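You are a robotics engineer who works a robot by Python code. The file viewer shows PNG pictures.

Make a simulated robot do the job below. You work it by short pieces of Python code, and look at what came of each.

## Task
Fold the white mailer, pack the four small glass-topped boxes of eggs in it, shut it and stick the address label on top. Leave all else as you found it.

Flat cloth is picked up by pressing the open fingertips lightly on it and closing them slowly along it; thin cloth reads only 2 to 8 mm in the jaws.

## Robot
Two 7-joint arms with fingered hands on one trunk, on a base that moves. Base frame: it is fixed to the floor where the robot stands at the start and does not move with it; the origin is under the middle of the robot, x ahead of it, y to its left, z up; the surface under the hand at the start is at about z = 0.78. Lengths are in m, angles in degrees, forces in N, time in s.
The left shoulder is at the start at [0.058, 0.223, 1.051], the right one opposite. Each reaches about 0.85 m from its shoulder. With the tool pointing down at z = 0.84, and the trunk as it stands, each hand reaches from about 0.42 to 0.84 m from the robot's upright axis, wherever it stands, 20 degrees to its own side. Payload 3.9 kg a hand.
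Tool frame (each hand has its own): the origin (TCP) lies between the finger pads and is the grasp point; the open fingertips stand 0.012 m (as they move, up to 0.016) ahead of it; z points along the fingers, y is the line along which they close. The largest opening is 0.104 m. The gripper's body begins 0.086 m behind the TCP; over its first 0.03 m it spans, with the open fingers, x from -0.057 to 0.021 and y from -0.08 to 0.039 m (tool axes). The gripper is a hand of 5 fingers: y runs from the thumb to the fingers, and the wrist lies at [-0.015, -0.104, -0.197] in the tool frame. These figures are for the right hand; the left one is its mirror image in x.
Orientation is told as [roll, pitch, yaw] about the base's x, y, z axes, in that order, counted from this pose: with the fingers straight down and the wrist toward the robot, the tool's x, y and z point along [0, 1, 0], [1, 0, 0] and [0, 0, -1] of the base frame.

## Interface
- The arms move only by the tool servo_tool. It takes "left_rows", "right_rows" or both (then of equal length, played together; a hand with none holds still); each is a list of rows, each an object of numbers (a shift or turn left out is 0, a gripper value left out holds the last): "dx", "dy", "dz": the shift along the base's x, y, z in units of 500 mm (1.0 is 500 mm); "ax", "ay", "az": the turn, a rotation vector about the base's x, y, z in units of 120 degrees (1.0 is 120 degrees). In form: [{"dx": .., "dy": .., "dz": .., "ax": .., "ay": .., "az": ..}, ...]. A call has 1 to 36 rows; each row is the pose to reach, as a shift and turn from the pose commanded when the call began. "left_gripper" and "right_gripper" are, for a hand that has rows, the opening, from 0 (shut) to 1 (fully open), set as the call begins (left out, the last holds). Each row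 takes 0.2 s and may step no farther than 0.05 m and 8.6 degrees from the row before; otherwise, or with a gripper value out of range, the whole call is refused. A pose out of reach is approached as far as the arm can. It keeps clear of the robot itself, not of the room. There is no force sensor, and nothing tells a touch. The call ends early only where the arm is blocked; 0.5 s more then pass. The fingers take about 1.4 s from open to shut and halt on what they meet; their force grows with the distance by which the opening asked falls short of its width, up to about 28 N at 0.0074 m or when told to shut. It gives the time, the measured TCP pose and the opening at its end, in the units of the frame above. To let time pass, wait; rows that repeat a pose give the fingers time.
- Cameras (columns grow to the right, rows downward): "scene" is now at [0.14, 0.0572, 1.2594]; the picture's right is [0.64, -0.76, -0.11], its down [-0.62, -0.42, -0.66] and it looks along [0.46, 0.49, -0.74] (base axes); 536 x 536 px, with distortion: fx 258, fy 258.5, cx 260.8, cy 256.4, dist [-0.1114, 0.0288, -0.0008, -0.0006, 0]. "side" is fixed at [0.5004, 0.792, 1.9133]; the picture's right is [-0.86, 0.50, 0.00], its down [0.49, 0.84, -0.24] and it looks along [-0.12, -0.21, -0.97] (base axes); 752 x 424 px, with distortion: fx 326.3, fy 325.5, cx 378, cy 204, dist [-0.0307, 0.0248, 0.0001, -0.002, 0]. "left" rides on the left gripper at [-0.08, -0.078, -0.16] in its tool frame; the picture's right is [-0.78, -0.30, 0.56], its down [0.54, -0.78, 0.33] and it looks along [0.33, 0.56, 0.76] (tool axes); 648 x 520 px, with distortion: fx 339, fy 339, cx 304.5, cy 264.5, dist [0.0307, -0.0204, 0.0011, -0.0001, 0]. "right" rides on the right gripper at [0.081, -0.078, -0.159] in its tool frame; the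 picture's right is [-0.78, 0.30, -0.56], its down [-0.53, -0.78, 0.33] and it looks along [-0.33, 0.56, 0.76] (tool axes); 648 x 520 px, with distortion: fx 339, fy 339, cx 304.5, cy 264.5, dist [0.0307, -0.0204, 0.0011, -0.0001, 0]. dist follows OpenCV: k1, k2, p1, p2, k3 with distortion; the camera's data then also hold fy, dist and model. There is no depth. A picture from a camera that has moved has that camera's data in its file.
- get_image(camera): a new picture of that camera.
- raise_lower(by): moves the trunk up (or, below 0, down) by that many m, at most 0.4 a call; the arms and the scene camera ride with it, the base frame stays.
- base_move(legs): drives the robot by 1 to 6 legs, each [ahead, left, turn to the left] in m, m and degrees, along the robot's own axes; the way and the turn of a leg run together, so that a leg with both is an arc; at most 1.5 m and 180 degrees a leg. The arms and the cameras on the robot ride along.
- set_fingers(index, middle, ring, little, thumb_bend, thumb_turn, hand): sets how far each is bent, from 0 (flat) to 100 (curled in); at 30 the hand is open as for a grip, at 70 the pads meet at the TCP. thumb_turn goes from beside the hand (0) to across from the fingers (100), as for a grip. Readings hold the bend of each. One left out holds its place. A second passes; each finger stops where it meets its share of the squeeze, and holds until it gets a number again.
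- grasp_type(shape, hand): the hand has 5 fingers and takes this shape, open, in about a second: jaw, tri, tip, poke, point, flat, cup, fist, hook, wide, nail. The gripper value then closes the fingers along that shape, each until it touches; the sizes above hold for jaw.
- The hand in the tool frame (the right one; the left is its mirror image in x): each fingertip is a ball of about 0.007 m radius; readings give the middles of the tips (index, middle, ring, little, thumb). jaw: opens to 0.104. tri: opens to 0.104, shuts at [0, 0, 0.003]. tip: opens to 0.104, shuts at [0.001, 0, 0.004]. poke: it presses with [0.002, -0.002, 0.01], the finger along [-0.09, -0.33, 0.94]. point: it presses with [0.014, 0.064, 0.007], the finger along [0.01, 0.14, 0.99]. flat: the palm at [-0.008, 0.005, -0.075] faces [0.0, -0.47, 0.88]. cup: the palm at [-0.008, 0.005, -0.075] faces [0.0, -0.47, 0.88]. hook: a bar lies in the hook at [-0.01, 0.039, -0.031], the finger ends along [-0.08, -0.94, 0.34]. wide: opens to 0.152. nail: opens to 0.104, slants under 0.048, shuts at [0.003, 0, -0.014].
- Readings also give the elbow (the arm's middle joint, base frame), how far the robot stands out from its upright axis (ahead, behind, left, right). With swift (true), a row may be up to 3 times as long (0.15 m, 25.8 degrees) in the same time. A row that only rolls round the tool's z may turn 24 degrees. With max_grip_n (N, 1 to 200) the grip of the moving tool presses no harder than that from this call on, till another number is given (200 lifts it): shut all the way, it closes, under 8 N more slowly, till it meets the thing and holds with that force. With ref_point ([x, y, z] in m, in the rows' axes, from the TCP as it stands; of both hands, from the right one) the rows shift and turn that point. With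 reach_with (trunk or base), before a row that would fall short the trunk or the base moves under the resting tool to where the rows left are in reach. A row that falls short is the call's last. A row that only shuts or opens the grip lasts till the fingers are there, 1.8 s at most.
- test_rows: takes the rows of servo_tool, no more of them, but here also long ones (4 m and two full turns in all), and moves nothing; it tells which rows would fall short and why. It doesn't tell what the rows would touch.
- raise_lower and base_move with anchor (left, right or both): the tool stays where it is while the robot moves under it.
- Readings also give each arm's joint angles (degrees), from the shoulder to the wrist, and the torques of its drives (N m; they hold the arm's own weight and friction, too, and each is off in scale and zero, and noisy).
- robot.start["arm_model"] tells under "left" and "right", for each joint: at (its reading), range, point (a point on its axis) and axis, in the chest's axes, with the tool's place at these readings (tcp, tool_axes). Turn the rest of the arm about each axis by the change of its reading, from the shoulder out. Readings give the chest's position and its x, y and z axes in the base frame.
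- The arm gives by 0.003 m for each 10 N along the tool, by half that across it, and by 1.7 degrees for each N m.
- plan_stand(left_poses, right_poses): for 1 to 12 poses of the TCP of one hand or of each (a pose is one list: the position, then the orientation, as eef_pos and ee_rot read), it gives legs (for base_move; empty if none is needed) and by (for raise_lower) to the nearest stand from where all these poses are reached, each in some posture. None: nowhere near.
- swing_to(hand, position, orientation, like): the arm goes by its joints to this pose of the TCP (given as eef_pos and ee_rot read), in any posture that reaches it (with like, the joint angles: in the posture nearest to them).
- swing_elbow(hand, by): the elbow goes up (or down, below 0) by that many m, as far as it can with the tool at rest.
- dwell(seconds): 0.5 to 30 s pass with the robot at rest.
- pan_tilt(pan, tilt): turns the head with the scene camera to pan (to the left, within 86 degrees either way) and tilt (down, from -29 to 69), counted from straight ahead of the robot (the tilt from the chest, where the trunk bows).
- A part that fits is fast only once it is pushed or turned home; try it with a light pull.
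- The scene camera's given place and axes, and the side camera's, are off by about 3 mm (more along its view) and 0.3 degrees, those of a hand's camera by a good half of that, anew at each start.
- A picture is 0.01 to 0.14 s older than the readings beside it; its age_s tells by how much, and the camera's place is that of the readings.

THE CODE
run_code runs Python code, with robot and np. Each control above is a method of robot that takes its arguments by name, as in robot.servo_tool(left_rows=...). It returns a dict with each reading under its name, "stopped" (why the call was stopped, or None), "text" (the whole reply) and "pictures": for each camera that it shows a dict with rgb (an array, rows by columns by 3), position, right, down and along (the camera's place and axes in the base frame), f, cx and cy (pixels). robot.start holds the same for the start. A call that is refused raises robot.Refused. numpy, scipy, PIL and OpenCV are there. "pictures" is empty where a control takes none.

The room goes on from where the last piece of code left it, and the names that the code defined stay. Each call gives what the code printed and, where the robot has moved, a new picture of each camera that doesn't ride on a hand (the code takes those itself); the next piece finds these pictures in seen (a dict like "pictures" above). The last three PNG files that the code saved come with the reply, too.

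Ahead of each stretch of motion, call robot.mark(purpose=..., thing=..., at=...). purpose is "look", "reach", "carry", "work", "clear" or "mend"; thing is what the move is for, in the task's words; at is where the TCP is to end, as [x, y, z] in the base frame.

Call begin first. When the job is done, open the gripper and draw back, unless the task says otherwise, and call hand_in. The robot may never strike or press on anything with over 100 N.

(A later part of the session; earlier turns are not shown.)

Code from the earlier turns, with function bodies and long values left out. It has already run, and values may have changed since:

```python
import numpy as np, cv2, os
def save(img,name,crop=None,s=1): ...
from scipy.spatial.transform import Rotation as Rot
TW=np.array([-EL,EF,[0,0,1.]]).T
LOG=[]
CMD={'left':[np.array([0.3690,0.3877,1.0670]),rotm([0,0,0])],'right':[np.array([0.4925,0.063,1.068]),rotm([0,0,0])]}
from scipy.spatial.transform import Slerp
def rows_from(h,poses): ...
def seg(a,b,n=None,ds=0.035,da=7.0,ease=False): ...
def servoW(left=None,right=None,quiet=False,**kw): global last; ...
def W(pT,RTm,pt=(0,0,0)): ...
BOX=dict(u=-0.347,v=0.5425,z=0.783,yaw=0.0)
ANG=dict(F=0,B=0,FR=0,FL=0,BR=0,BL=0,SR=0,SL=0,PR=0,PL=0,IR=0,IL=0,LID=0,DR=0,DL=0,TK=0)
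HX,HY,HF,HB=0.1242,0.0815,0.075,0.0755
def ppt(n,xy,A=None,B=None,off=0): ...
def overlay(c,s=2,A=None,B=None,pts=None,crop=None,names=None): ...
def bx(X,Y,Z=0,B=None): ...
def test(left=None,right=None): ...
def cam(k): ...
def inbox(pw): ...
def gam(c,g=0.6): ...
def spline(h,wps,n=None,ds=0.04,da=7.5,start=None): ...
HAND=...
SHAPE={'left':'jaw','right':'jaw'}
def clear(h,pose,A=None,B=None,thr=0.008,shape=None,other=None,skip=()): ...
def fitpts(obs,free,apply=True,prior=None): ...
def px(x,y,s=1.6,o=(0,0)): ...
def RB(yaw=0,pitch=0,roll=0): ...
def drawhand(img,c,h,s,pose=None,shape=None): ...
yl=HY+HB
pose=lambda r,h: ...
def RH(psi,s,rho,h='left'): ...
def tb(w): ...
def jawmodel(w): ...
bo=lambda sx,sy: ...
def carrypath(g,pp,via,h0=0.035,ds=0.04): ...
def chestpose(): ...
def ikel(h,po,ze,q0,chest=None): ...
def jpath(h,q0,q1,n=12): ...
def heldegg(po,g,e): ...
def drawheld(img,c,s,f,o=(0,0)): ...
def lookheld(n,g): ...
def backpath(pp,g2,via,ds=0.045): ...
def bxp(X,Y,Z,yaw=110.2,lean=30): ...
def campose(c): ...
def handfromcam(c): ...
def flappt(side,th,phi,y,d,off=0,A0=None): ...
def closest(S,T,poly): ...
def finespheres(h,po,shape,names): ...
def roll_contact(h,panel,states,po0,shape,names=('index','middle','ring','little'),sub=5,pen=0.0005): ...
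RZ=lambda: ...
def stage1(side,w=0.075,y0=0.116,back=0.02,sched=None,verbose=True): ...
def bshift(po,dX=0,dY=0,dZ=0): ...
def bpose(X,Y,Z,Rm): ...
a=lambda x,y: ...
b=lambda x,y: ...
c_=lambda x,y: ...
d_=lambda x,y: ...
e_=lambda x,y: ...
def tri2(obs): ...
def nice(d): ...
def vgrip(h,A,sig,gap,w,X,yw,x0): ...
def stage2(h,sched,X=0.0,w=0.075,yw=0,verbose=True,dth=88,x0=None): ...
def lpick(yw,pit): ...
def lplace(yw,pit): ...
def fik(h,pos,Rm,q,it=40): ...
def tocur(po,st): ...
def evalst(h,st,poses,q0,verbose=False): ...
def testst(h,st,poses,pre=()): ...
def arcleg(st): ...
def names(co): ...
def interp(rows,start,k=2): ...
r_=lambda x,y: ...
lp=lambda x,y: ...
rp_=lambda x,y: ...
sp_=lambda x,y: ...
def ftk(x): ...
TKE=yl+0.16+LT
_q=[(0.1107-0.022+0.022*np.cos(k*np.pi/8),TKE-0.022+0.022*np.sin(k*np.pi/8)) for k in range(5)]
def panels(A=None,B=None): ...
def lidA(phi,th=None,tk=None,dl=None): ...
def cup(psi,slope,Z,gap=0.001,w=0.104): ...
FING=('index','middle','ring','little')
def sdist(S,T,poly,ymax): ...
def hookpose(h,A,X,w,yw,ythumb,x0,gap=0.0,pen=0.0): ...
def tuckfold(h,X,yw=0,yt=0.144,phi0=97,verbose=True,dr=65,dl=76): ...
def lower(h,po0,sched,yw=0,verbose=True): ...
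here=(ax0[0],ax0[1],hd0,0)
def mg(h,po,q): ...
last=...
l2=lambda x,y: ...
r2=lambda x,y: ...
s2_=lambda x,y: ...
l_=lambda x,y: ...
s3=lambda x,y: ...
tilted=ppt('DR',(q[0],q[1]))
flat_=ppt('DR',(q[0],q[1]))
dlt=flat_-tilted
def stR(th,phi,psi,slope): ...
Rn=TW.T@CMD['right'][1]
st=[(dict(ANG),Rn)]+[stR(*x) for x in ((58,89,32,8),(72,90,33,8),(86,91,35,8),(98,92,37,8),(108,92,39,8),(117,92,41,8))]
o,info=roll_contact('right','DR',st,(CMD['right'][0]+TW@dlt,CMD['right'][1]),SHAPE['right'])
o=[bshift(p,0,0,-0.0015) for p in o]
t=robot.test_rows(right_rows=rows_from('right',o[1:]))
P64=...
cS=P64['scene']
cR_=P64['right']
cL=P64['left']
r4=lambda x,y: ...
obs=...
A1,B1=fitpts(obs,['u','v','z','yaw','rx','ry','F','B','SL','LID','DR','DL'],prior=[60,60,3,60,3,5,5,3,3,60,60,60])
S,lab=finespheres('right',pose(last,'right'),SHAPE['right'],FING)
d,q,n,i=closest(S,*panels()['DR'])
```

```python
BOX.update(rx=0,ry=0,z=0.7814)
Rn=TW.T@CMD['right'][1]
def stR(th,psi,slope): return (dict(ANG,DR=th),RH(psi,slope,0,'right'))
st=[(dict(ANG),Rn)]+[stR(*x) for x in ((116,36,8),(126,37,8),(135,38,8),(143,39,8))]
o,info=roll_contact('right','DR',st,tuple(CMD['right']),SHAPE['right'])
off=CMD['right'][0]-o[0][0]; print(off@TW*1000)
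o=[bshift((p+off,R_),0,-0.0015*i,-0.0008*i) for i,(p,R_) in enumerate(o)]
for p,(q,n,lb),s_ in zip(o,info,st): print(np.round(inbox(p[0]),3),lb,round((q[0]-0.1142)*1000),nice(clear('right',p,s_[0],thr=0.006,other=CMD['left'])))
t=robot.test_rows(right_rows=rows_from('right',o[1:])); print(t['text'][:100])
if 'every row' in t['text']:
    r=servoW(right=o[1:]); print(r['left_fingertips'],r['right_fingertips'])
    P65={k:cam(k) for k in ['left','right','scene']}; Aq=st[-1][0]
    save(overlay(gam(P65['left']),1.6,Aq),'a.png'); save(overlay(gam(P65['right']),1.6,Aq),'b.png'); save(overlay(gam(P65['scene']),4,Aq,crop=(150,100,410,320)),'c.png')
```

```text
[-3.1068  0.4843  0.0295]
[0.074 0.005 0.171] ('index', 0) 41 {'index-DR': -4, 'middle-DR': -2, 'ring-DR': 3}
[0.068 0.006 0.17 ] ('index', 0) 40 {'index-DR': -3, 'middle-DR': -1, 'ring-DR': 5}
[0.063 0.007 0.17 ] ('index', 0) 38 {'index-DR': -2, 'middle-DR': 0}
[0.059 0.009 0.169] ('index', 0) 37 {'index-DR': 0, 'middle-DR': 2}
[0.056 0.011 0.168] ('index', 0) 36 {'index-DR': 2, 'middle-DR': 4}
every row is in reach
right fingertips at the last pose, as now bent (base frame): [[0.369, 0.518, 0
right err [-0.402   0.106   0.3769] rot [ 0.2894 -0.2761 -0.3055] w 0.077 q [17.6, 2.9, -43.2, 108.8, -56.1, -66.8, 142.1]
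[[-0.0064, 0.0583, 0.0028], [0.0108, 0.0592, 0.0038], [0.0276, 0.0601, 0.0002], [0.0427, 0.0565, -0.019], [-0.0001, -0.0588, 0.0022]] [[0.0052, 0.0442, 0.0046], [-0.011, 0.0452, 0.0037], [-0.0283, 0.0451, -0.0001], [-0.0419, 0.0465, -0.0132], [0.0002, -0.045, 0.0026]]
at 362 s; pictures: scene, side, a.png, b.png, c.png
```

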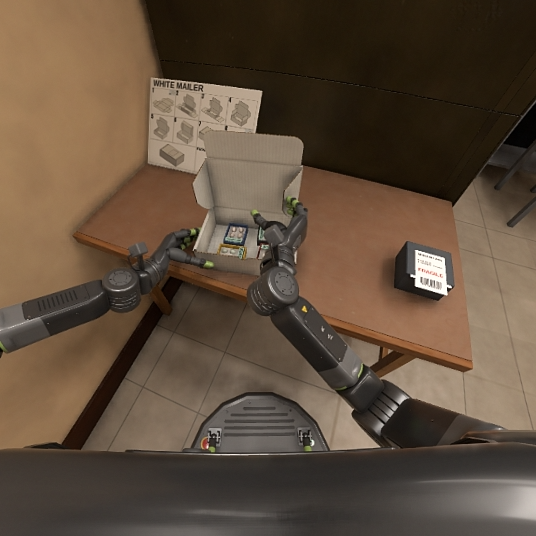

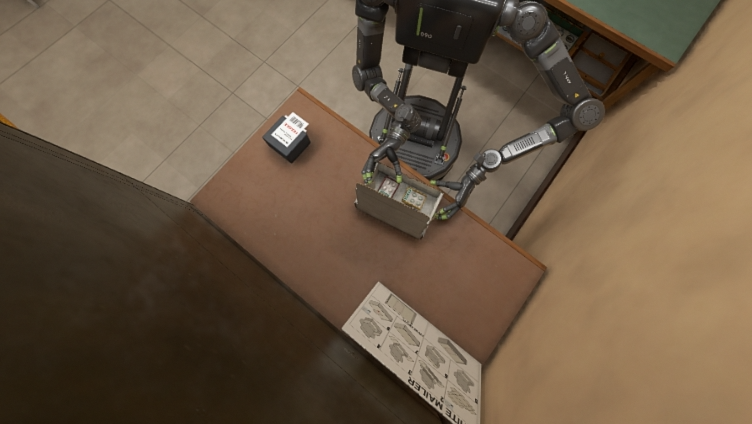

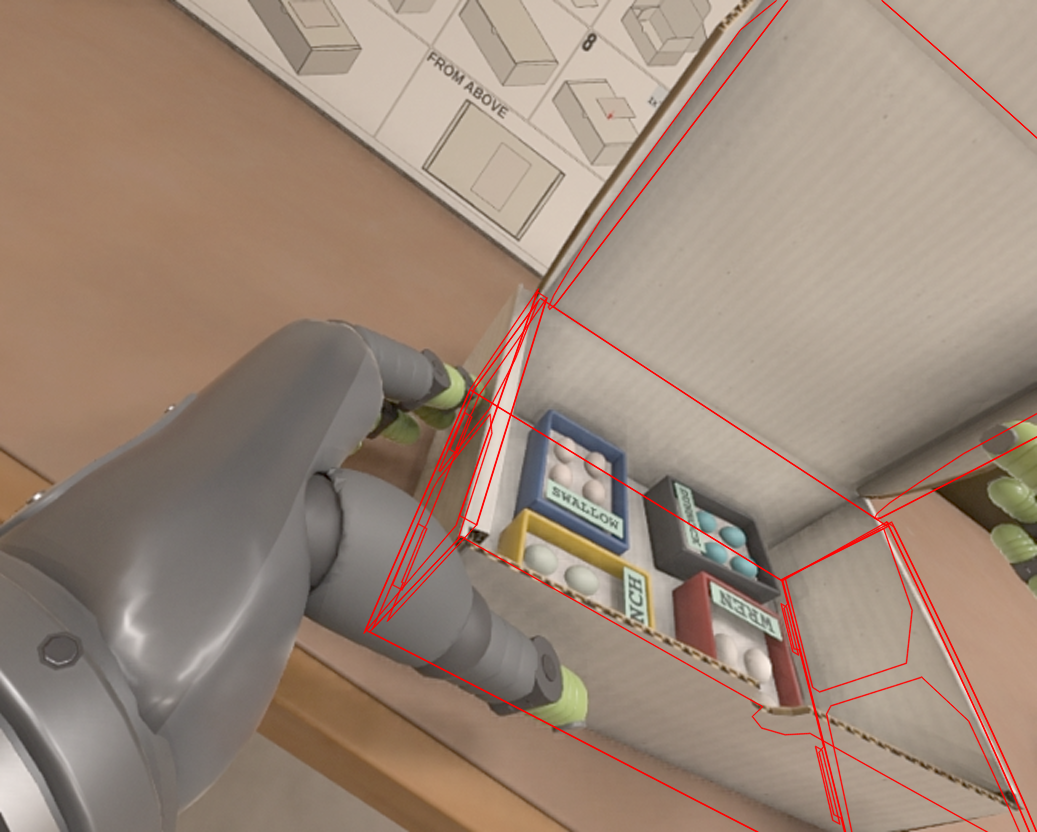

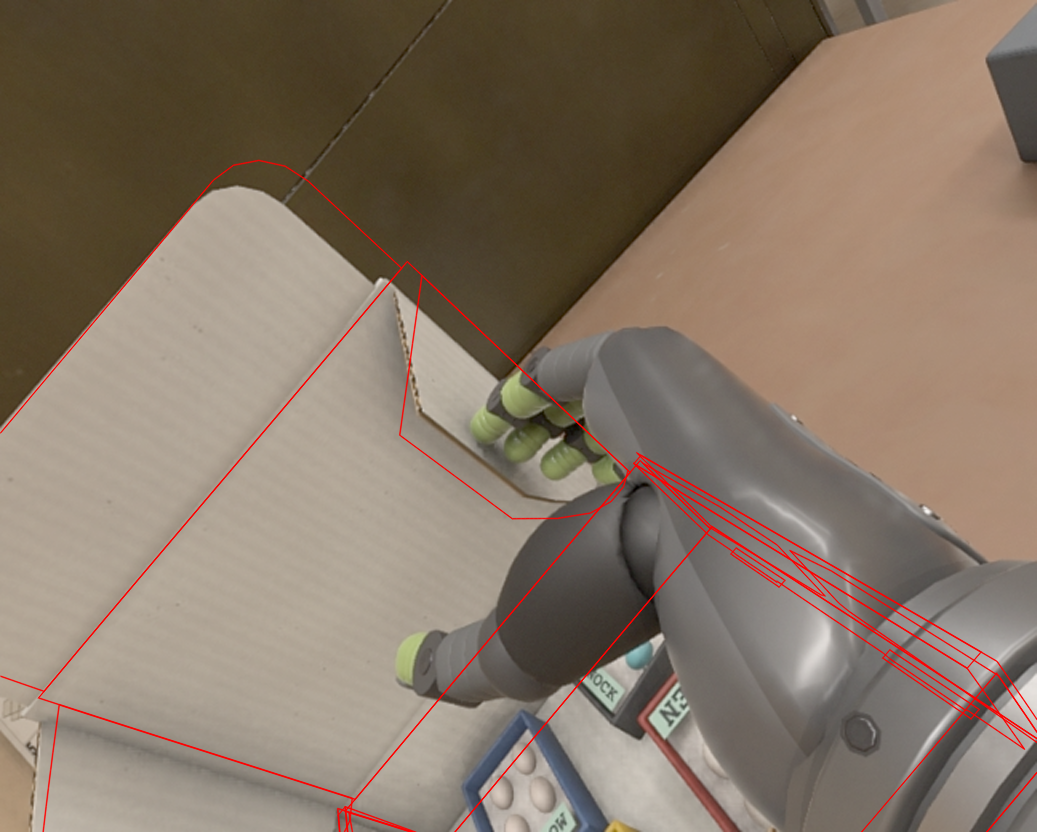

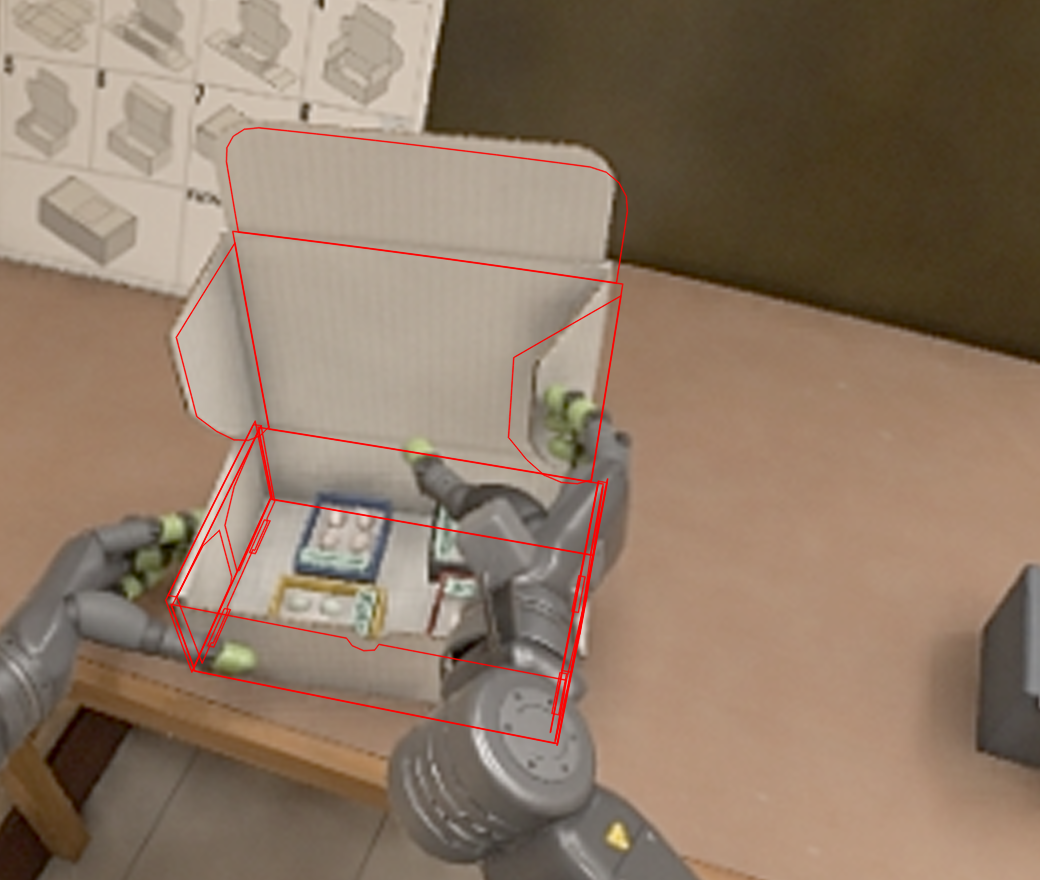

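```python
cS=P65['scene'];cR_=P65['right'];cL=P65['left']; c4=lambda x,y:px(x,y,4,(150,100))
obs=[(cL,l_(462,533),'SL',(-0.2017,-0.0828)),(cL,l_(521,287),'SL',(-0.2017,0.0828)),(cL,l_(762,686),'F',(-0.0125,-HY-HF)),(cL,l_(808,709),'F',(0.0125,-HY-HF)),(cL,l_(1010,800),'F',(0.1225,-HY-HF)),(cL,l_(868,503),'SR',(0.2017,0.0828)),(cL,l_(722,28),'DL',(-0.18,yl+0.13)),(cL,l_(1010,426),'DR',(0.18,yl+0.068),(0.18,yl+0.13))][:7]+[
(cR_,l_(382,279),'LID',(0.1142,yl+0.16)),(cR_,l_(419,411),'DR',(0.18,yl+0.13)),(cR_,l_(525,496),'DR',(0.18,yl+0.068)),(cR_,l_(100,315),'TK',(-0.08,TKE),(0.08,TKE)),(cR_,l_(25,713),'LID',(-0.1142,yl+0.16,0)),
(cS,c4(170,338),'DL',(-0.18,yl+0.13)),(cS,c4(533,366),'DR',(0.18,yl+0.13)),(cS,c4(612,260),'LID',(0.1142,yl+0.16)),(cS,c4(450,135),'TK',(-0.08,TKE),(0.08,TKE))]
ANG.update(DR=120); BOX.update(yaw=12,v=0.49)
A1,B1=fitpts(obs,['u','v','z','yaw','rx','ry','F','B','LID','DR','DL'],prior=[60,60,2,60,2,5,3,2,60,60,60])
save(overlay(gam(cL),1.6),'a.png'); save(overlay(gam(cR_),1.6),'b.png')
S,lab=finespheres('right',pose(last,'right'),SHAPE['right'],FING); d,q,n,i=closest(S,*panels()['DR']); print(round(d*1000,1),lab[i],np.round((q[0]-0.1142)*1000),np.round((q[1]-yl)*1000))
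print([np.round(inbox(pose(last,'left')[0]+pose(last,'left')[1]@np.array(f)),3) for f in last['left_fingertips']])
```

```text
{'u': -0.4309, 'v': 0.4885, 'z': 0.7803, 'yaw': 12.0873, 'rx': 0.4576, 'ry': -0.1573, 'F': 90.3766, 'B': 88.5416, 'LID': 3.7274, 'DR': 125.123, 'DL': 76.1596} res [-0.3  3.  -0.1 -3.9 -3.5 -2.5  2.2 -0.4  2.7  2.1  1.2 -6.3  0.7 -0.8  1.3 -1.   0.6  1.5  1.6  1.1 -2.8  1.8 -0.3  0.1 -0.1 -0.2 -1.6 -0.6  0.2 -0.6]
3.4 ('index', 0) 55.0 102.0
[array([-0.134, -0.001,  0.062]), array([-0.14 , -0.003,  0.046]), array([-0.149, -0.008,  0.032]), array([-0.168, -0.022,  0.026]), array([-0.08 , -0.105,  0.057])]
at 362 s; pictures: a.png, b.png
```

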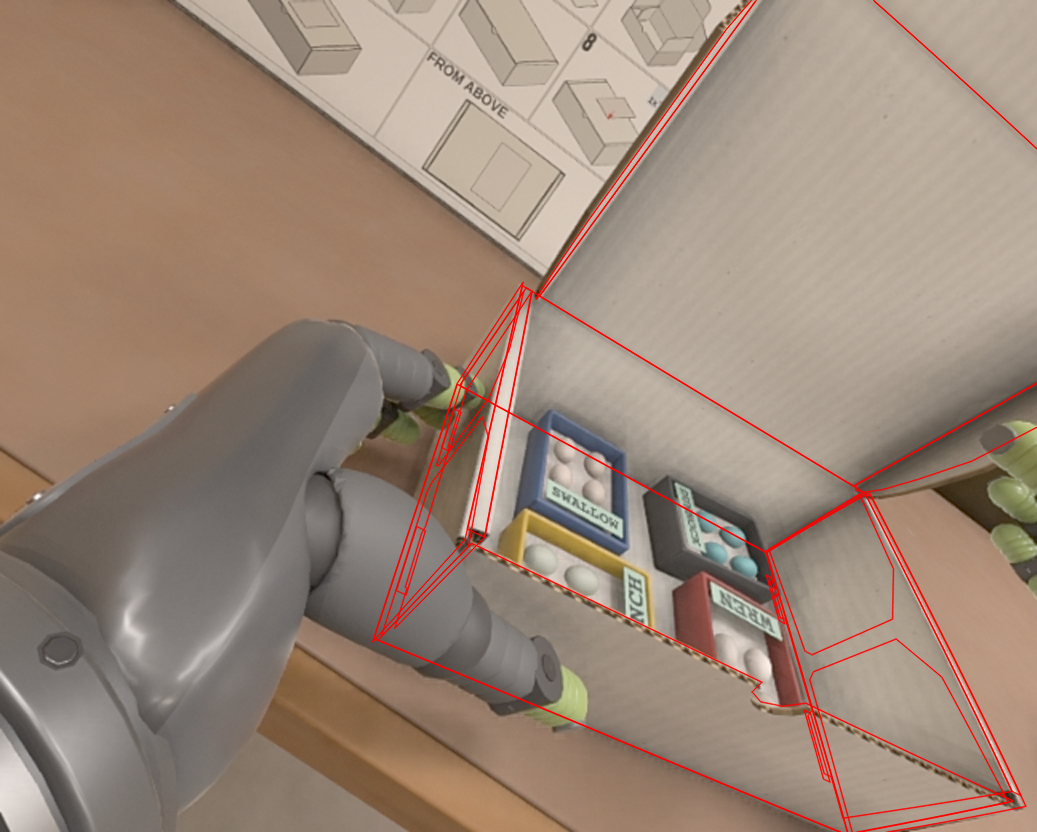

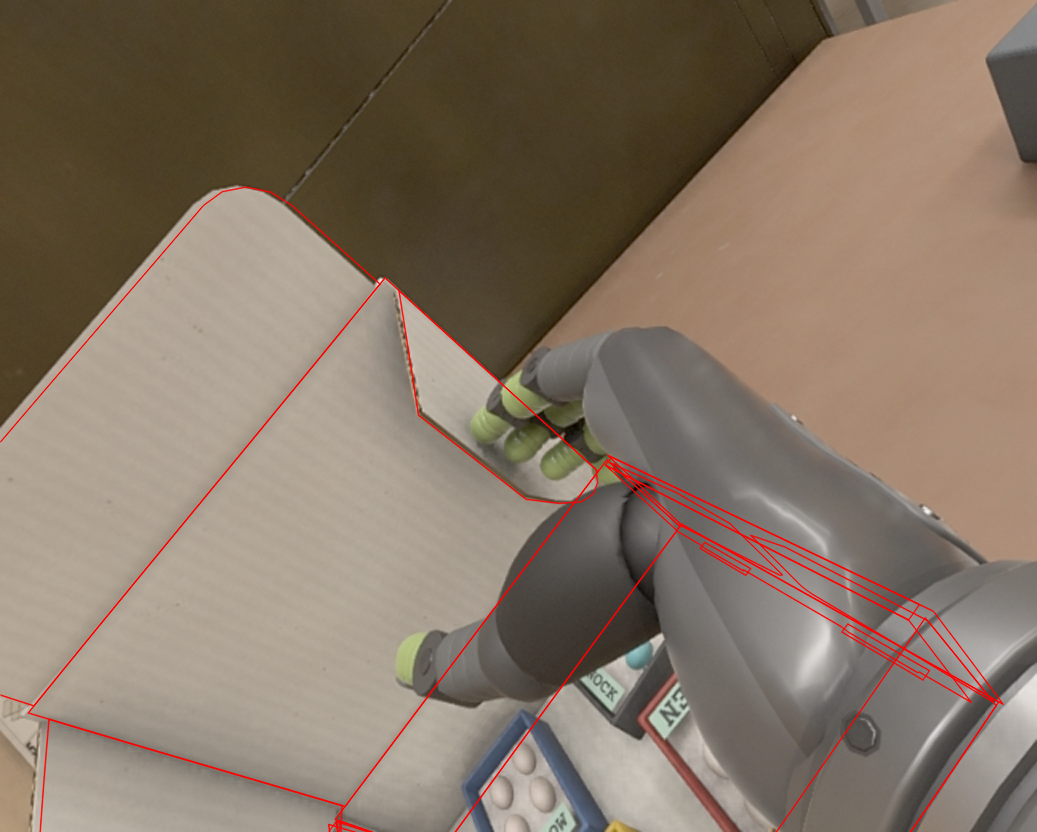

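```python
BOX.update(rx=0,ry=0,z=0.7814,v=BOX['v']-0.001); ANG.update(F=87)
ql=np.array(last['left_joint angles']); qr=np.array(last['right_joint angles']); cp,cR=chestpose()
for w in (0.070,0.074):
  for yt in (0.142,0.147):
    for yw in (0,-8,-16):
        po,p=hookpose('left',lidA(95,69,-1,76),0.0,w,yw,yt,55)
        if po is None: print(w,yt,yw,'none'); continue
        S,lab=finespheres('left',po,jawmodel(w),FING); d,q,n,i=closest(S,*panels(lidA(95,69,-1,76))['TK'])
        T_=panels(lidA(95,69,-1,76))['TK'][0]; tl=[(po[0]+po[1]@(HAND[jawmodel(w)][k][0,:3]*[-1,1,1]))@TW for k in FING]
        print(w,yt,yw,round(p),lab[i],[np.round(((t_-T_[:3,3])@T_[:3,:3]-[0,TKE,0])[1:]*1000).astype(int).tolist() for t_ in tl],mg('left',po,ql),mg('left',po,[70,26,-76,99,-14,-52,82])[:2])
def poke(th,phi,yw=85,pit=55,y=0.112,d=0.04,gap=0.0,tk=100):
    A=lidA(phi,th,tk,76); Rm=RB(yw,pit,0); po=W(ppt('DR',(0.1142+d,yl+y),A,off=-0.012),Rm,(0,0,0.003))
    for _ in range(5):
        S,lab=finespheres('right',po,'jaw008',FING+('thumb',)); dd,q,n,i=closest(S,*panels(A)['DR']); po=(po[0]-TW@(n*(dd-gap)),po[1])
    return po,A,lab[i]
for th,phi in ((69,92),(90,90),(91,66)):
    po,A,lb_=poke(th,phi); print(th,phi,np.round(inbox(po[0]),3),lb_,nice(clear('right',po,A,shape='jaw008',thr=0.012)),mg('right',po,qr))
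```

```text
0.07 0.142 0 53 ('little', 23) [[-13, -37], [-14, -38], [-11, -35], [-4, -23]] (5, [53, 14, -51, 94, 159, 53, -121], np.float64(0.96)) (39, [56, 16, -56, 94, -20, -55, 64])
0.07 0.142 -8 58 ('index', 31) [[-10, -29], [-10, -32], [-7, -32], [-1, -21]] (8, [67, 26, -73, 95, 156, 47, -94], np.float64(1.03)) (43, [53, 20, -54, 95, -22, -41, 66])
0.07 0.142 -16 56 ('index', 32) [[-11, -29], [-11, -35], [-8, -37], [-1, -29]] (7, [86, 30, -98, 94, 157, 42, -71], np.float64(1.12)) (47, [56, 24, -56, 94, -12, -33, 63])
0.07 0.147 0 62 ('little', 5) [[-2, -24], [-2, -25], [0, -22], [5, -9]] (20, [51, 16, -54, 95, 144, 49, -108], np.float64(0.95)) (39, [51, 16, -54, 95, -36, -49, 72])
0.07 0.147 -8 68 ('index', 12) [[1, -15], [1, -19], [3, -17], [7, -6]] (28, [55, 23, -63, 94, 136, 42, -89], np.float64(0.98)) (41, [47, 18, -50, 94, -44, -34, 78])
0.07 0.147 -16 66 ('index', 12) [[0, -16], [0, -21], [3, -23], [7, -14]] (27, [66, 29, -76, 93, 137, 38, -75], np.float64(1.03)) (44, [48, 21, -48, 93, -34, -24, 74])
0.074 0.142 0 60 ('little', 9) [[-4, -29], [-5, -30], [-2, -26], [3, -13]] (17, [52, 15, -54, 94, 147, 50, -110], np.float64(0.95)) (39, [52, 16, -54, 94, -33, -50, 70])
0.074 0.142 -8 65 ('index', 19) [[-2, -21], [-2, -24], [1, -23], [5, -11]] (23, [58, 24, -66, 94, 141, 44, -91], np.float64(0.99)) (41, [48, 18, -51, 94, -38, -36, 74])
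0.074 0.142 -16 63 ('index', 20) [[-3, -21], [-3, -27], [0, -28], [5, -19]] (21, [71, 30, -82, 94, 143, 39, -74], np.float64(1.05)) (45, [50, 22, -51, 93, -27, -27, 70])
0.074 0.147 0 none
0.074 0.147 -8 77 ('index', 0) [[8, -3], [8, -6], [10, -5], [11, 8]] (42, [46, 19, -54, 91, 112, 35, -79], np.float64(0.93)) (40, [43, 17, -49, 91, -69, -32, 99])
0.074 0.147 -16 75 ('index', 0) [[7, -5], [7, -10], [10, -11], [12, -1]] (47, [51, 24, -58, 91, 114, 30, -70], np.float64(0.96)) (38, [40, 15, -39, 91, -64, -16, 93])
69 92 [0.148 0.06  0.19 ] ('index', 0) {'index-DR': 0, 'middle-DR': 7} (51, [52, 34, -38, 64, -41, 64, 95], np.float64(0.98))
90 90 [0.133 0.045 0.189] ('index', 0) {'index-DR': 0, 'middle-TK': 11, 'middle-DR': 1, 'ring-LID': 11, 'ring-DR': 5} (55, [49, 35, -38, 70, -42, 60, 96], np.float64(0.98))
91 66 [ 0.132 -0.     0.163] ('index', 0) {'index-DR': 0, 'middle-DR': 0, 'ring-LID': 7, 'ring-DR': 4} (-39, [106, 33, -154, 81, -115, -68, 211], np.float64(1.2))
at 362 s; pictures: none, as the robot has not moved
```

```python
WH=0.074
# right: ease the flap back
Rn=TW.T@CMD['right'][1]
st=[(dict(ANG,DR=th),Rn) for th in (ANG['DR'],110,95,80,64)]
o,info=roll_contact('right','DR',st,tuple(CMD['right']),SHAPE['right']); off=CMD['right'][0]-o[0][0]
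relR=[(p+off*(1-i/3),R_) for i,(p,R_) in enumerate(o)][1:]
Aq=lidA(95,69,-1,76)
pk0,_,_=poke(69,94,80,45,gap=0.022,tk=-1)
slr=Slerp([0,1],Rot.from_matrix([relR[-1][1],pk0[1]])); print(np.degrees(Rot.from_matrix(pk0[1]@relR[-1][1].T).magnitude()))
toP=spline('right',[(bshift(relR[-1],0.04,-0.03,0.005)[0],slr(0.2).as_matrix()),(bshift(pk0,0.035,-0.03,0.01)[0],slr(0.65).as_matrix()),pk0],start=relR[-1],ds=0.04,da=8.3)
hk0,p_=hookpose('left',Aq,0.005,WH,0,0.142,55); prehk=bshift(hk0,0,-0.035,0.03)
sll=Slerp([0,1],Rot.from_matrix([CMD['left'][1],hk0[1]])); print(np.degrees(Rot.from_matrix(hk0[1]@CMD['left'][1].T).magnitude()))
toH=spline('left',[bshift(CMD['left'],-0.012,-0.01,0.012),(bshift(CMD['left'],-0.01,-0.012,0.09)[0],sll(0.2).as_matrix()),(TW@bx(-0.05,-0.02,0.245),sll(0.7).as_matrix()),prehk],n=len(toP),ds=0.045,da=8.3)
print(len(toP),len(toH)); nn=max(len(toP),len(toH)); toP+=[toP[-1]]*(nn-len(toP))
for i in range(nn):
    wR_=max(0.008,0.075-0.015*(i+1)*0.9); SHAPE.update(right=jawmodel(round(wR_,3)),left=jawmodel(WH) if i>2 else 'jaw')
    for h,po,ot in (('right',toP[i],toH[i]),('left',toH[i],toP[i])):
        c_l=nice(clear(h,po,Aq,thr=0.012,other=ot))
        if c_l: print(i,h,c_l)
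SHAPE.update(right='jaw075',left='jaw')
def onlid(phi,X,r,yw,pit,gap=0.0,tk=102):
    A=lidA(phi,88,tk); Rm=RB(yw,pit,0); po=W(ppt('LID',(X,yl+r),A,off=-0.012),Rm,(0,0,0.003))
    for _ in range(5):
        S,lab=finespheres('right',po,'jaw008',FING+('thumb',)); dd,q,n,i=closest(S,*panels(A)['LID']); po=(po[0]-TW@(n*(dd-gap)),po[1])
    return po,A,lab[i],q
seq=[('rel',relR[-1]),('pk0',pk0),('pk90',poke(90,90,80,45)[0]),('pk66',poke(91,66,80,45)[0]),('lb66',onlid(66,0.04,0.06,90,15)[0]),('lb20',onlid(20,0.04,0.06,80,15)[0]),('pick',lpick(0,68)),('place',lplace(0,68))]
evalst('right',here,seq,qr,True); testst('right',here,seq)
test(right=relR+toP,left=[tuple(CMD['left'])]*len(relR)+toH+[hk0])
```

```text
120.529511310182
79.21470323671261
15 15
0 left {'index-PL': 10}
   right rel [  6.  -2. -27. 116. -53. -52. 129.] 21 0.83
   right pk0 [ 66.  45. -64.  69. -29.  52.  94.] 63 1.05
   right pk90 [ 65.  47. -67.  79. -29.  43.  96.] 65 1.05
   right pk66 [ 60.  52. -68.  90. -27.  36.  93.] 54 1.04
   right lb66 [ 86.  21. -90.  54. -47.  54. 113.] 44 1.12
   right lb20 [  89.   30. -102.   76.  -53.   32.  131.] 41 1.13
   right pick [ 11.  71. -72. 115. -74. -94. 130.] 21 1.03
   right place [ 20.   4. -61.  95. -85. -70.  86.] 27 0.85
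right 14 [(1, 'rel'), (4, 'pk0'), (5, 'pk90'), (6, 'pk66'), (7, 'lb66'), (8, 'lb20'), (11, 'pick'), (14, 'place')] 
    every row is in reach
Traceback (most recent call last):
  File "code186", line 28, in <module>
    test(right=relR+toP,left=[tuple(CMD['left'])]*len(relR)+toH+[hk0])
    ~~~~^^^^^^^^^^^^^^^^^^^^^^^^^^^^^^^^^^^^^^^^^^^^^^^^^^^^^^^^^^^^^^
  File "code12", line 62, in test
    t=robot.test_rows(**a); print(t['text'][:600])
Refused: give rows for one hand, or as many for the one as for the other
at 362 s; pictures: scene, side
```

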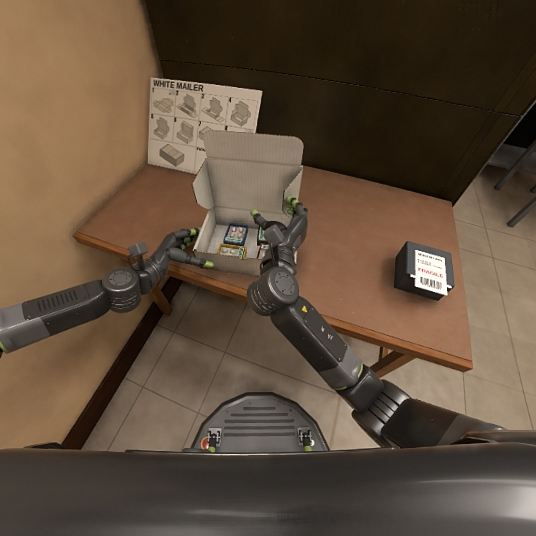

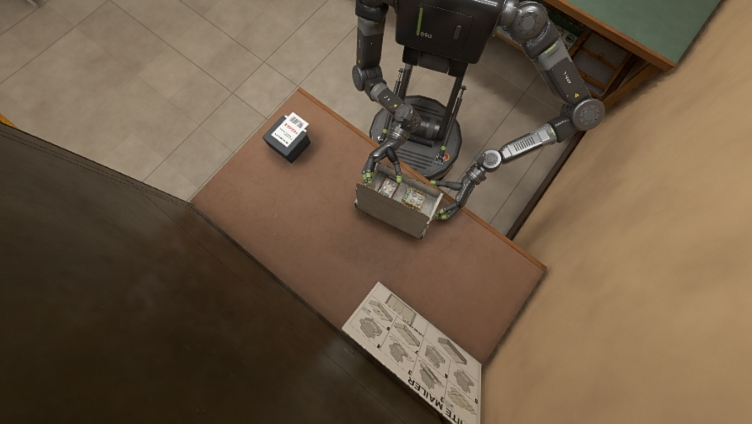

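```python
cL0=tuple(CMD['left'])
relR2=relR+[(bshift(relR[-1],0.026,-0.016,0.002)[0],slr(0.06).as_matrix())]
relL=[cL0]*3+[bshift(cL0,-0.006,-0.005,0.002),bshift(cL0,-0.018,-0.014,0.014)]
toP=spline('right',[(bshift(relR[-1],0.055,-0.03,0.005)[0],slr(0.25).as_matrix()),(bshift(pk0,0.035,-0.03,0.01)[0],slr(0.65).as_matrix()),pk0],start=relR2[-1],ds=0.04,da=8.3)
toH=spline('left',[(bshift(cL0,-0.016,-0.016,0.09)[0],sll(0.2).as_matrix()),(TW@bx(-0.05,-0.02,0.245),sll(0.7).as_matrix()),prehk],start=relL[-1],n=len(toP),ds=0.045,da=8.3)
print(len(toP),len(toH))
t=robot.test_rows(right_rows=rows_from('right',relR2+toP+[toP[-1]]),left_rows=rows_from('left',relL+toH+[hk0])); print(t['text'][:300])
if 'every row' in t['text']:
    r=robot.dwell(seconds=2.0); LOG.append(r); last=r
    robot.mark(purpose='clear',thing='right dust flap of the mailer',at=[float(x) for x in relR2[-1][0]])
    r=servoW(right=relR2,left=relL,quiet=True)
    robot.mark(purpose='reach',thing='tuck flap of the mailer',at=[float(x) for x in hk0[0]])
    r=servoW(right=toP,left=toH,right_gripper=0.008/0.104,left_gripper=WH/0.104); SHAPE.update(right='jaw008',left=jawmodel(WH))
    print(r['left_fingertips'],r['right_fingertips'])
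    ANG.update(Aq)
    P66={k:cam(k) for k in ['left','right','scene']}
    save(overlay(gam(P66['left']),1.6),'a.png'); save(overlay(gam(P66['right']),1.6),'b.png'); save(overlay(gam(P66['scene']),4,crop=(150,100,410,320)),'c.png')
```

```text
14 14
left hand would fall short: row 13, 14, 15, 16, 17 (row 13: joint 5 at its end (1 is at the shoulder); short by 0.015 m and 4.0 degrees; another posture of the arm reaches the last pose; with reach_with the robot looks for a place from which the rows are in reach)
left fingertips at the last pose, a
at 362 s; pictures: scene, side
```

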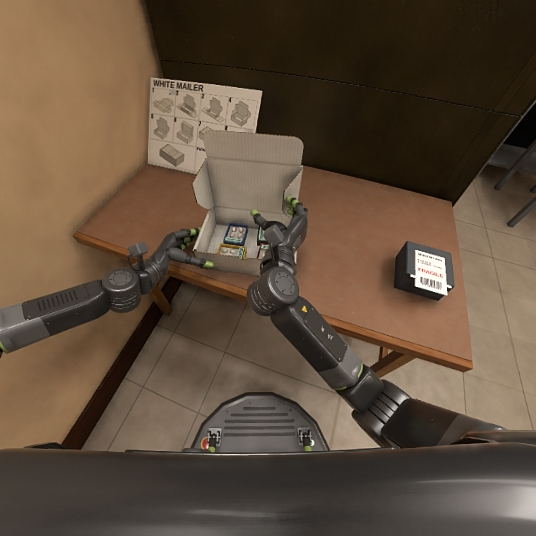

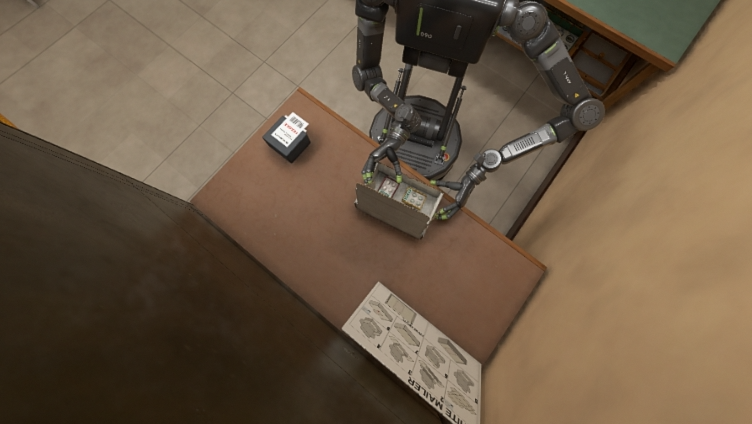

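```python
def mkH(pm,ym,pe):
    Rm_=TW@RB(ym,pm,0); sm=Slerp([0,1],Rot.from_matrix([cL0[1],Rm_]))
    pre=(bshift(hk0,0,-0.04,0.026)[0],TW@RB(0,pe,0))
    return spline('left',[(bshift(cL0,-0.016,-0.016,0.09)[0],sm(0.4).as_matrix()),(TW@bx(-0.05,-0.01,0.24),Rm_),pre],start=relL[-1],n=14,ds=0.045,da=8.3)
for pm,ym,pe in ((75,-25,68),(82,-20,70),(85,-30,72)):
    toH=mkH(pm,ym,pe); t=robot.test_rows(left_rows=rows_from('left',relL+toH+seg(toH[-1],hk0,n=3))); print(pm,ym,pe,len(toH),t['text'][:160].split('\n')[0])
    if 'every row' in t['text']: break
for i in range(len(toH)):
    wR_=max(0.008,0.075-0.015*(i+1)*0.9); SHAPE.update(right=jawmodel(round(wR_,3)),left=jawmodel(WH) if i>2 else 'jaw'); j=min(i,len(toP)-1)
    for h,po,ot in (('right',toP[j],toH[i]),('left',toH[i],toP[j])):
        c_l=nice(clear(h,po,Aq,thr=0.015,other=ot))
        if c_l: print(i,h,c_l)
SHAPE.update(right='jaw075',left='jaw')
```

```text
75 -25 68 14 every row is in reach
at 362 s; pictures: scene, side
```

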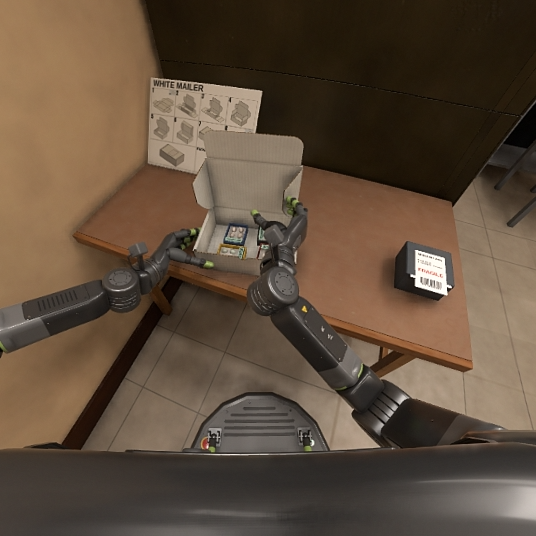

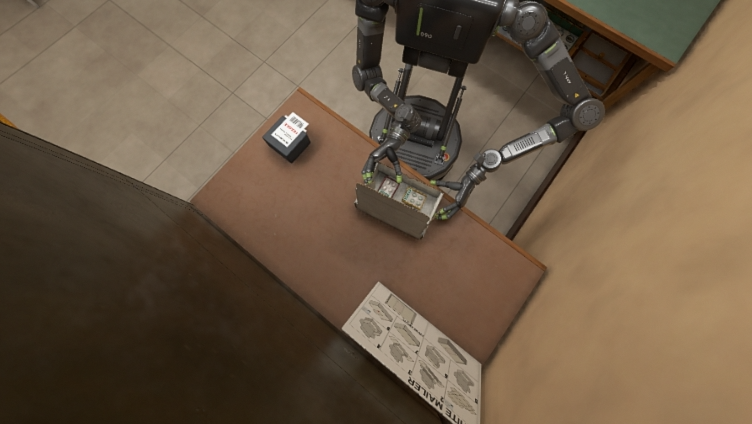

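```python
r=robot.dwell(seconds=2.0); LOG.append(r); last=r
robot.mark(purpose='clear',thing='right dust flap of the mailer',at=[float(x) for x in relR2[-1][0]])
r=servoW(right=relR2,left=relL,quiet=True)
robot.mark(purpose='reach',thing='tuck flap of the mailer',at=[float(x) for x in hk0[0]])
r=servoW(right=toP,left=toH,right_gripper=0.008/0.104,left_gripper=WH/0.104); SHAPE.update(right='jaw008',left=jawmodel(WH))
print(r['left_fingertips'],r['right_fingertips'])
ANG.update(Aq)
P66={k:cam(k) for k in ['left','right','scene']}
save(overlay(gam(P66['left']),1.6),'a.png'); save(overlay(gam(P66['right']),1.6),'b.png'); save(overlay(gam(P66['scene']),4,crop=(150,100,410,320)),'c.png')
```

```text
left err [ 0.1549  1.407  -1.1278] rot [ 0.0901  0.0573 -0.1945] w 0.0751 q [62.6, 24.6, -73.8, 103.3, 140.9, 62.7, -91.6]
right err [ 0.0524 -0.1846  0.2678] rot [-0.2252  0.3924  0.0256] w 0.0074 q [49.0, 31.8, -24.3, 69.0, -64.9, 66.6, 110.2]
[[-0.0064, 0.0435, 0.0045], [0.0119, 0.044, 0.0043], [0.0275, 0.0443, 0.0006], [0.0426, 0.0463, -0.0137], [0.0002, -0.0448, 0.0027]] [[0.0062, 0.0112, 0.004], [-0.011, 0.011, 0.0036], [-0.0278, 0.012, 0.0008], [-0.0417, 0.0142, -0.0117], [-0.0002, -0.0119, 0.0033]]
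at 369 s; pictures: scene, side, a.png, b.png, c.png
```

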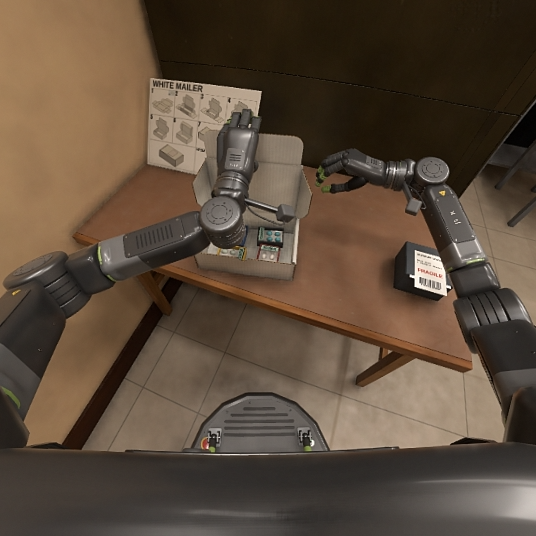

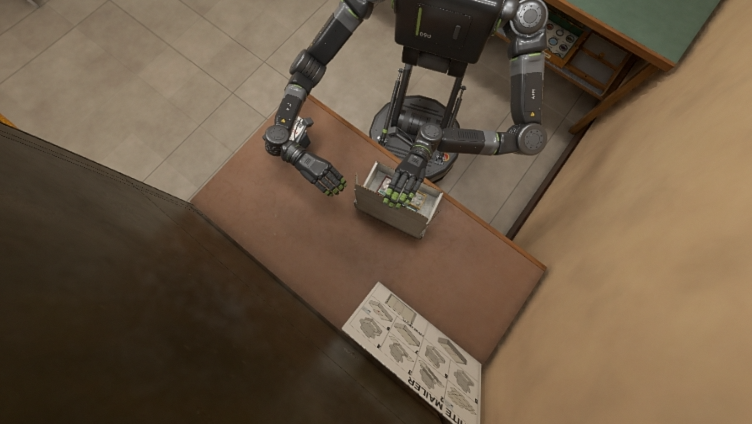

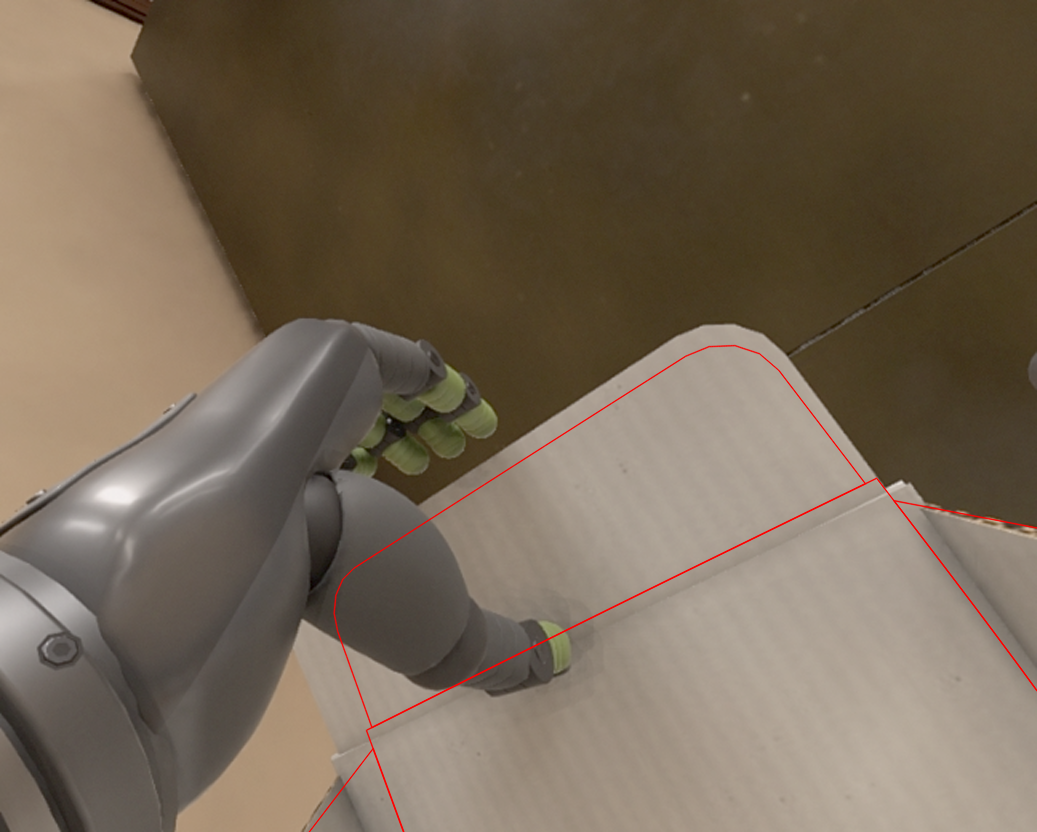

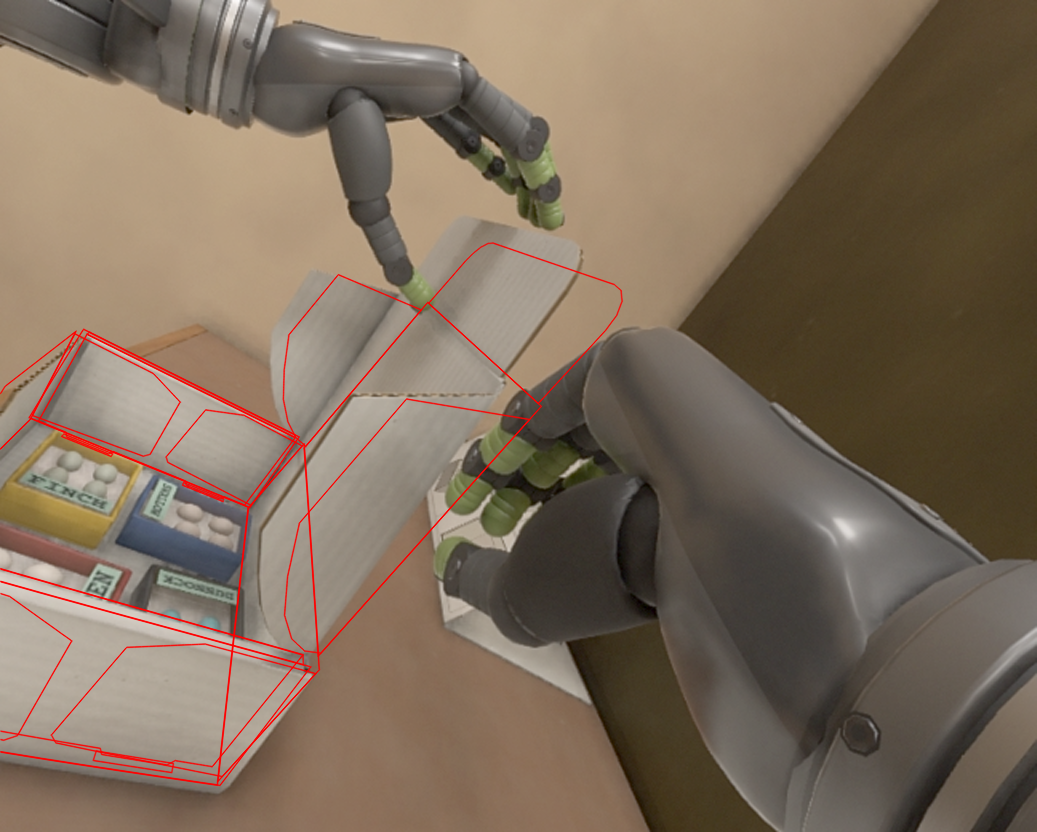

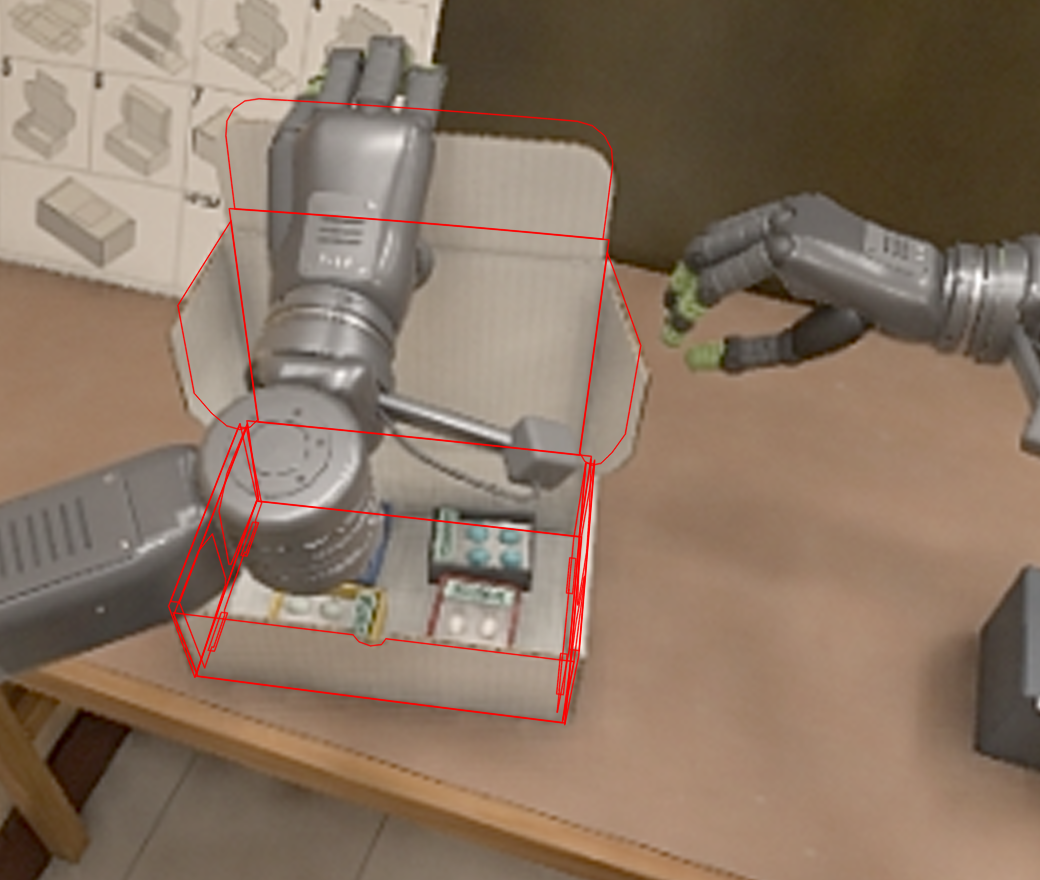

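```python
cS=P66['scene'];cR_=P66['right'];cL=P66['left']
obs=[(cL,l_(905,481),'LID',(0.1142,yl+0.16,0)),(cL,l_(331,757),'LID',(-0.1142,yl+0.16,0)),(cL,l_(550,418),'TK',(-0.08,TKE),(0.08,TKE)),(cL,l_(732,324),'TK',tuple(_q[2])),
(cR_,l_(502,380),'LID',(0.1142,yl+0.16)),(cR_,l_(352,396),'DR',(0.18,yl+0.13)),(cR_,l_(313,270),'DL',(-0.18,yl+0.13)),(cR_,l_(222,793),'base',bo(1,1)),(cR_,l_(315,678),'SR',(0.2017,0.0828)),(cR_,l_(520,229),'TK',(-0.08,TKE),(0.08,TKE)),(cR_,l_(78,333),'SL',(-0.2017,-0.0828)),(cR_,l_(100,777),'base',bo(1,-1),bo(1,1)),
(cS,c4(170,335),'DL',(-0.18,yl+0.13)),(cS,c4(651,373),'DR',(0.18,yl+0.13)),(cS,c4(613,258),'LID',(0.1142,yl+0.16)),(cS,c4(520,139),'TK',(-0.08,TKE),(0.08,TKE)),(cS,c4(586,656),'SR',(0.2017,-0.0828)),(cS,c4(571,720),'base',bo(1,-1)),(cS,c4(374,641),'F',(0,-HY-HF+0.01))]
ANG.update(B=89,LID=2)
A1,B1=fitpts(obs,['u','v','yaw','F','B','LID','DR','DL','TK'],prior=[60,60,60,2,1.5,60,60,60,2])
save(drawhand(overlay(gam(cR_),3),cR_,'left',3,pose(last,'left'))[0:1100,400:1900],'a.png'); save(overlay(gam(cL),1.6),'b.png'); save(gam(cR_),'c.png',(133,0,433,260),3.6)
print(180-ANG['B']-ANG['LID'],clear('left',pose(last,'left'),thr=0.03))
```

```text
{'u': -0.4294, 'v': 0.4894, 'yaw': 12.3533, 'F': 87.9895, 'B': 87.9345, 'LID': 4.9177, 'DR': 65.8809, 'DL': 71.3666, 'TK': -1.5542} res [-1.4 -1.2 -0.4  0.6 -2.1  4.3  0.1  2.6 -0.3  0.2  0.2 -2.3 -2.2 -0.5  0.5 -0.2 -3.8  0.8  3.7 -1.9 -0.1 -1.8  0.4 -0.6  1.3 -0.8  0.8 -0.9 -0.5 -0.7 -0.4  0.9  0.1  0.7]
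87.14780259438628 {'thumb-LID': 10, 'thumb-TK': 10, 'index-TK': 18, 'middle-TK': 18, 'ring-TK': 18, 'little-TK': 19}
at 369 s; pictures: a.png, b.png, c.png
```

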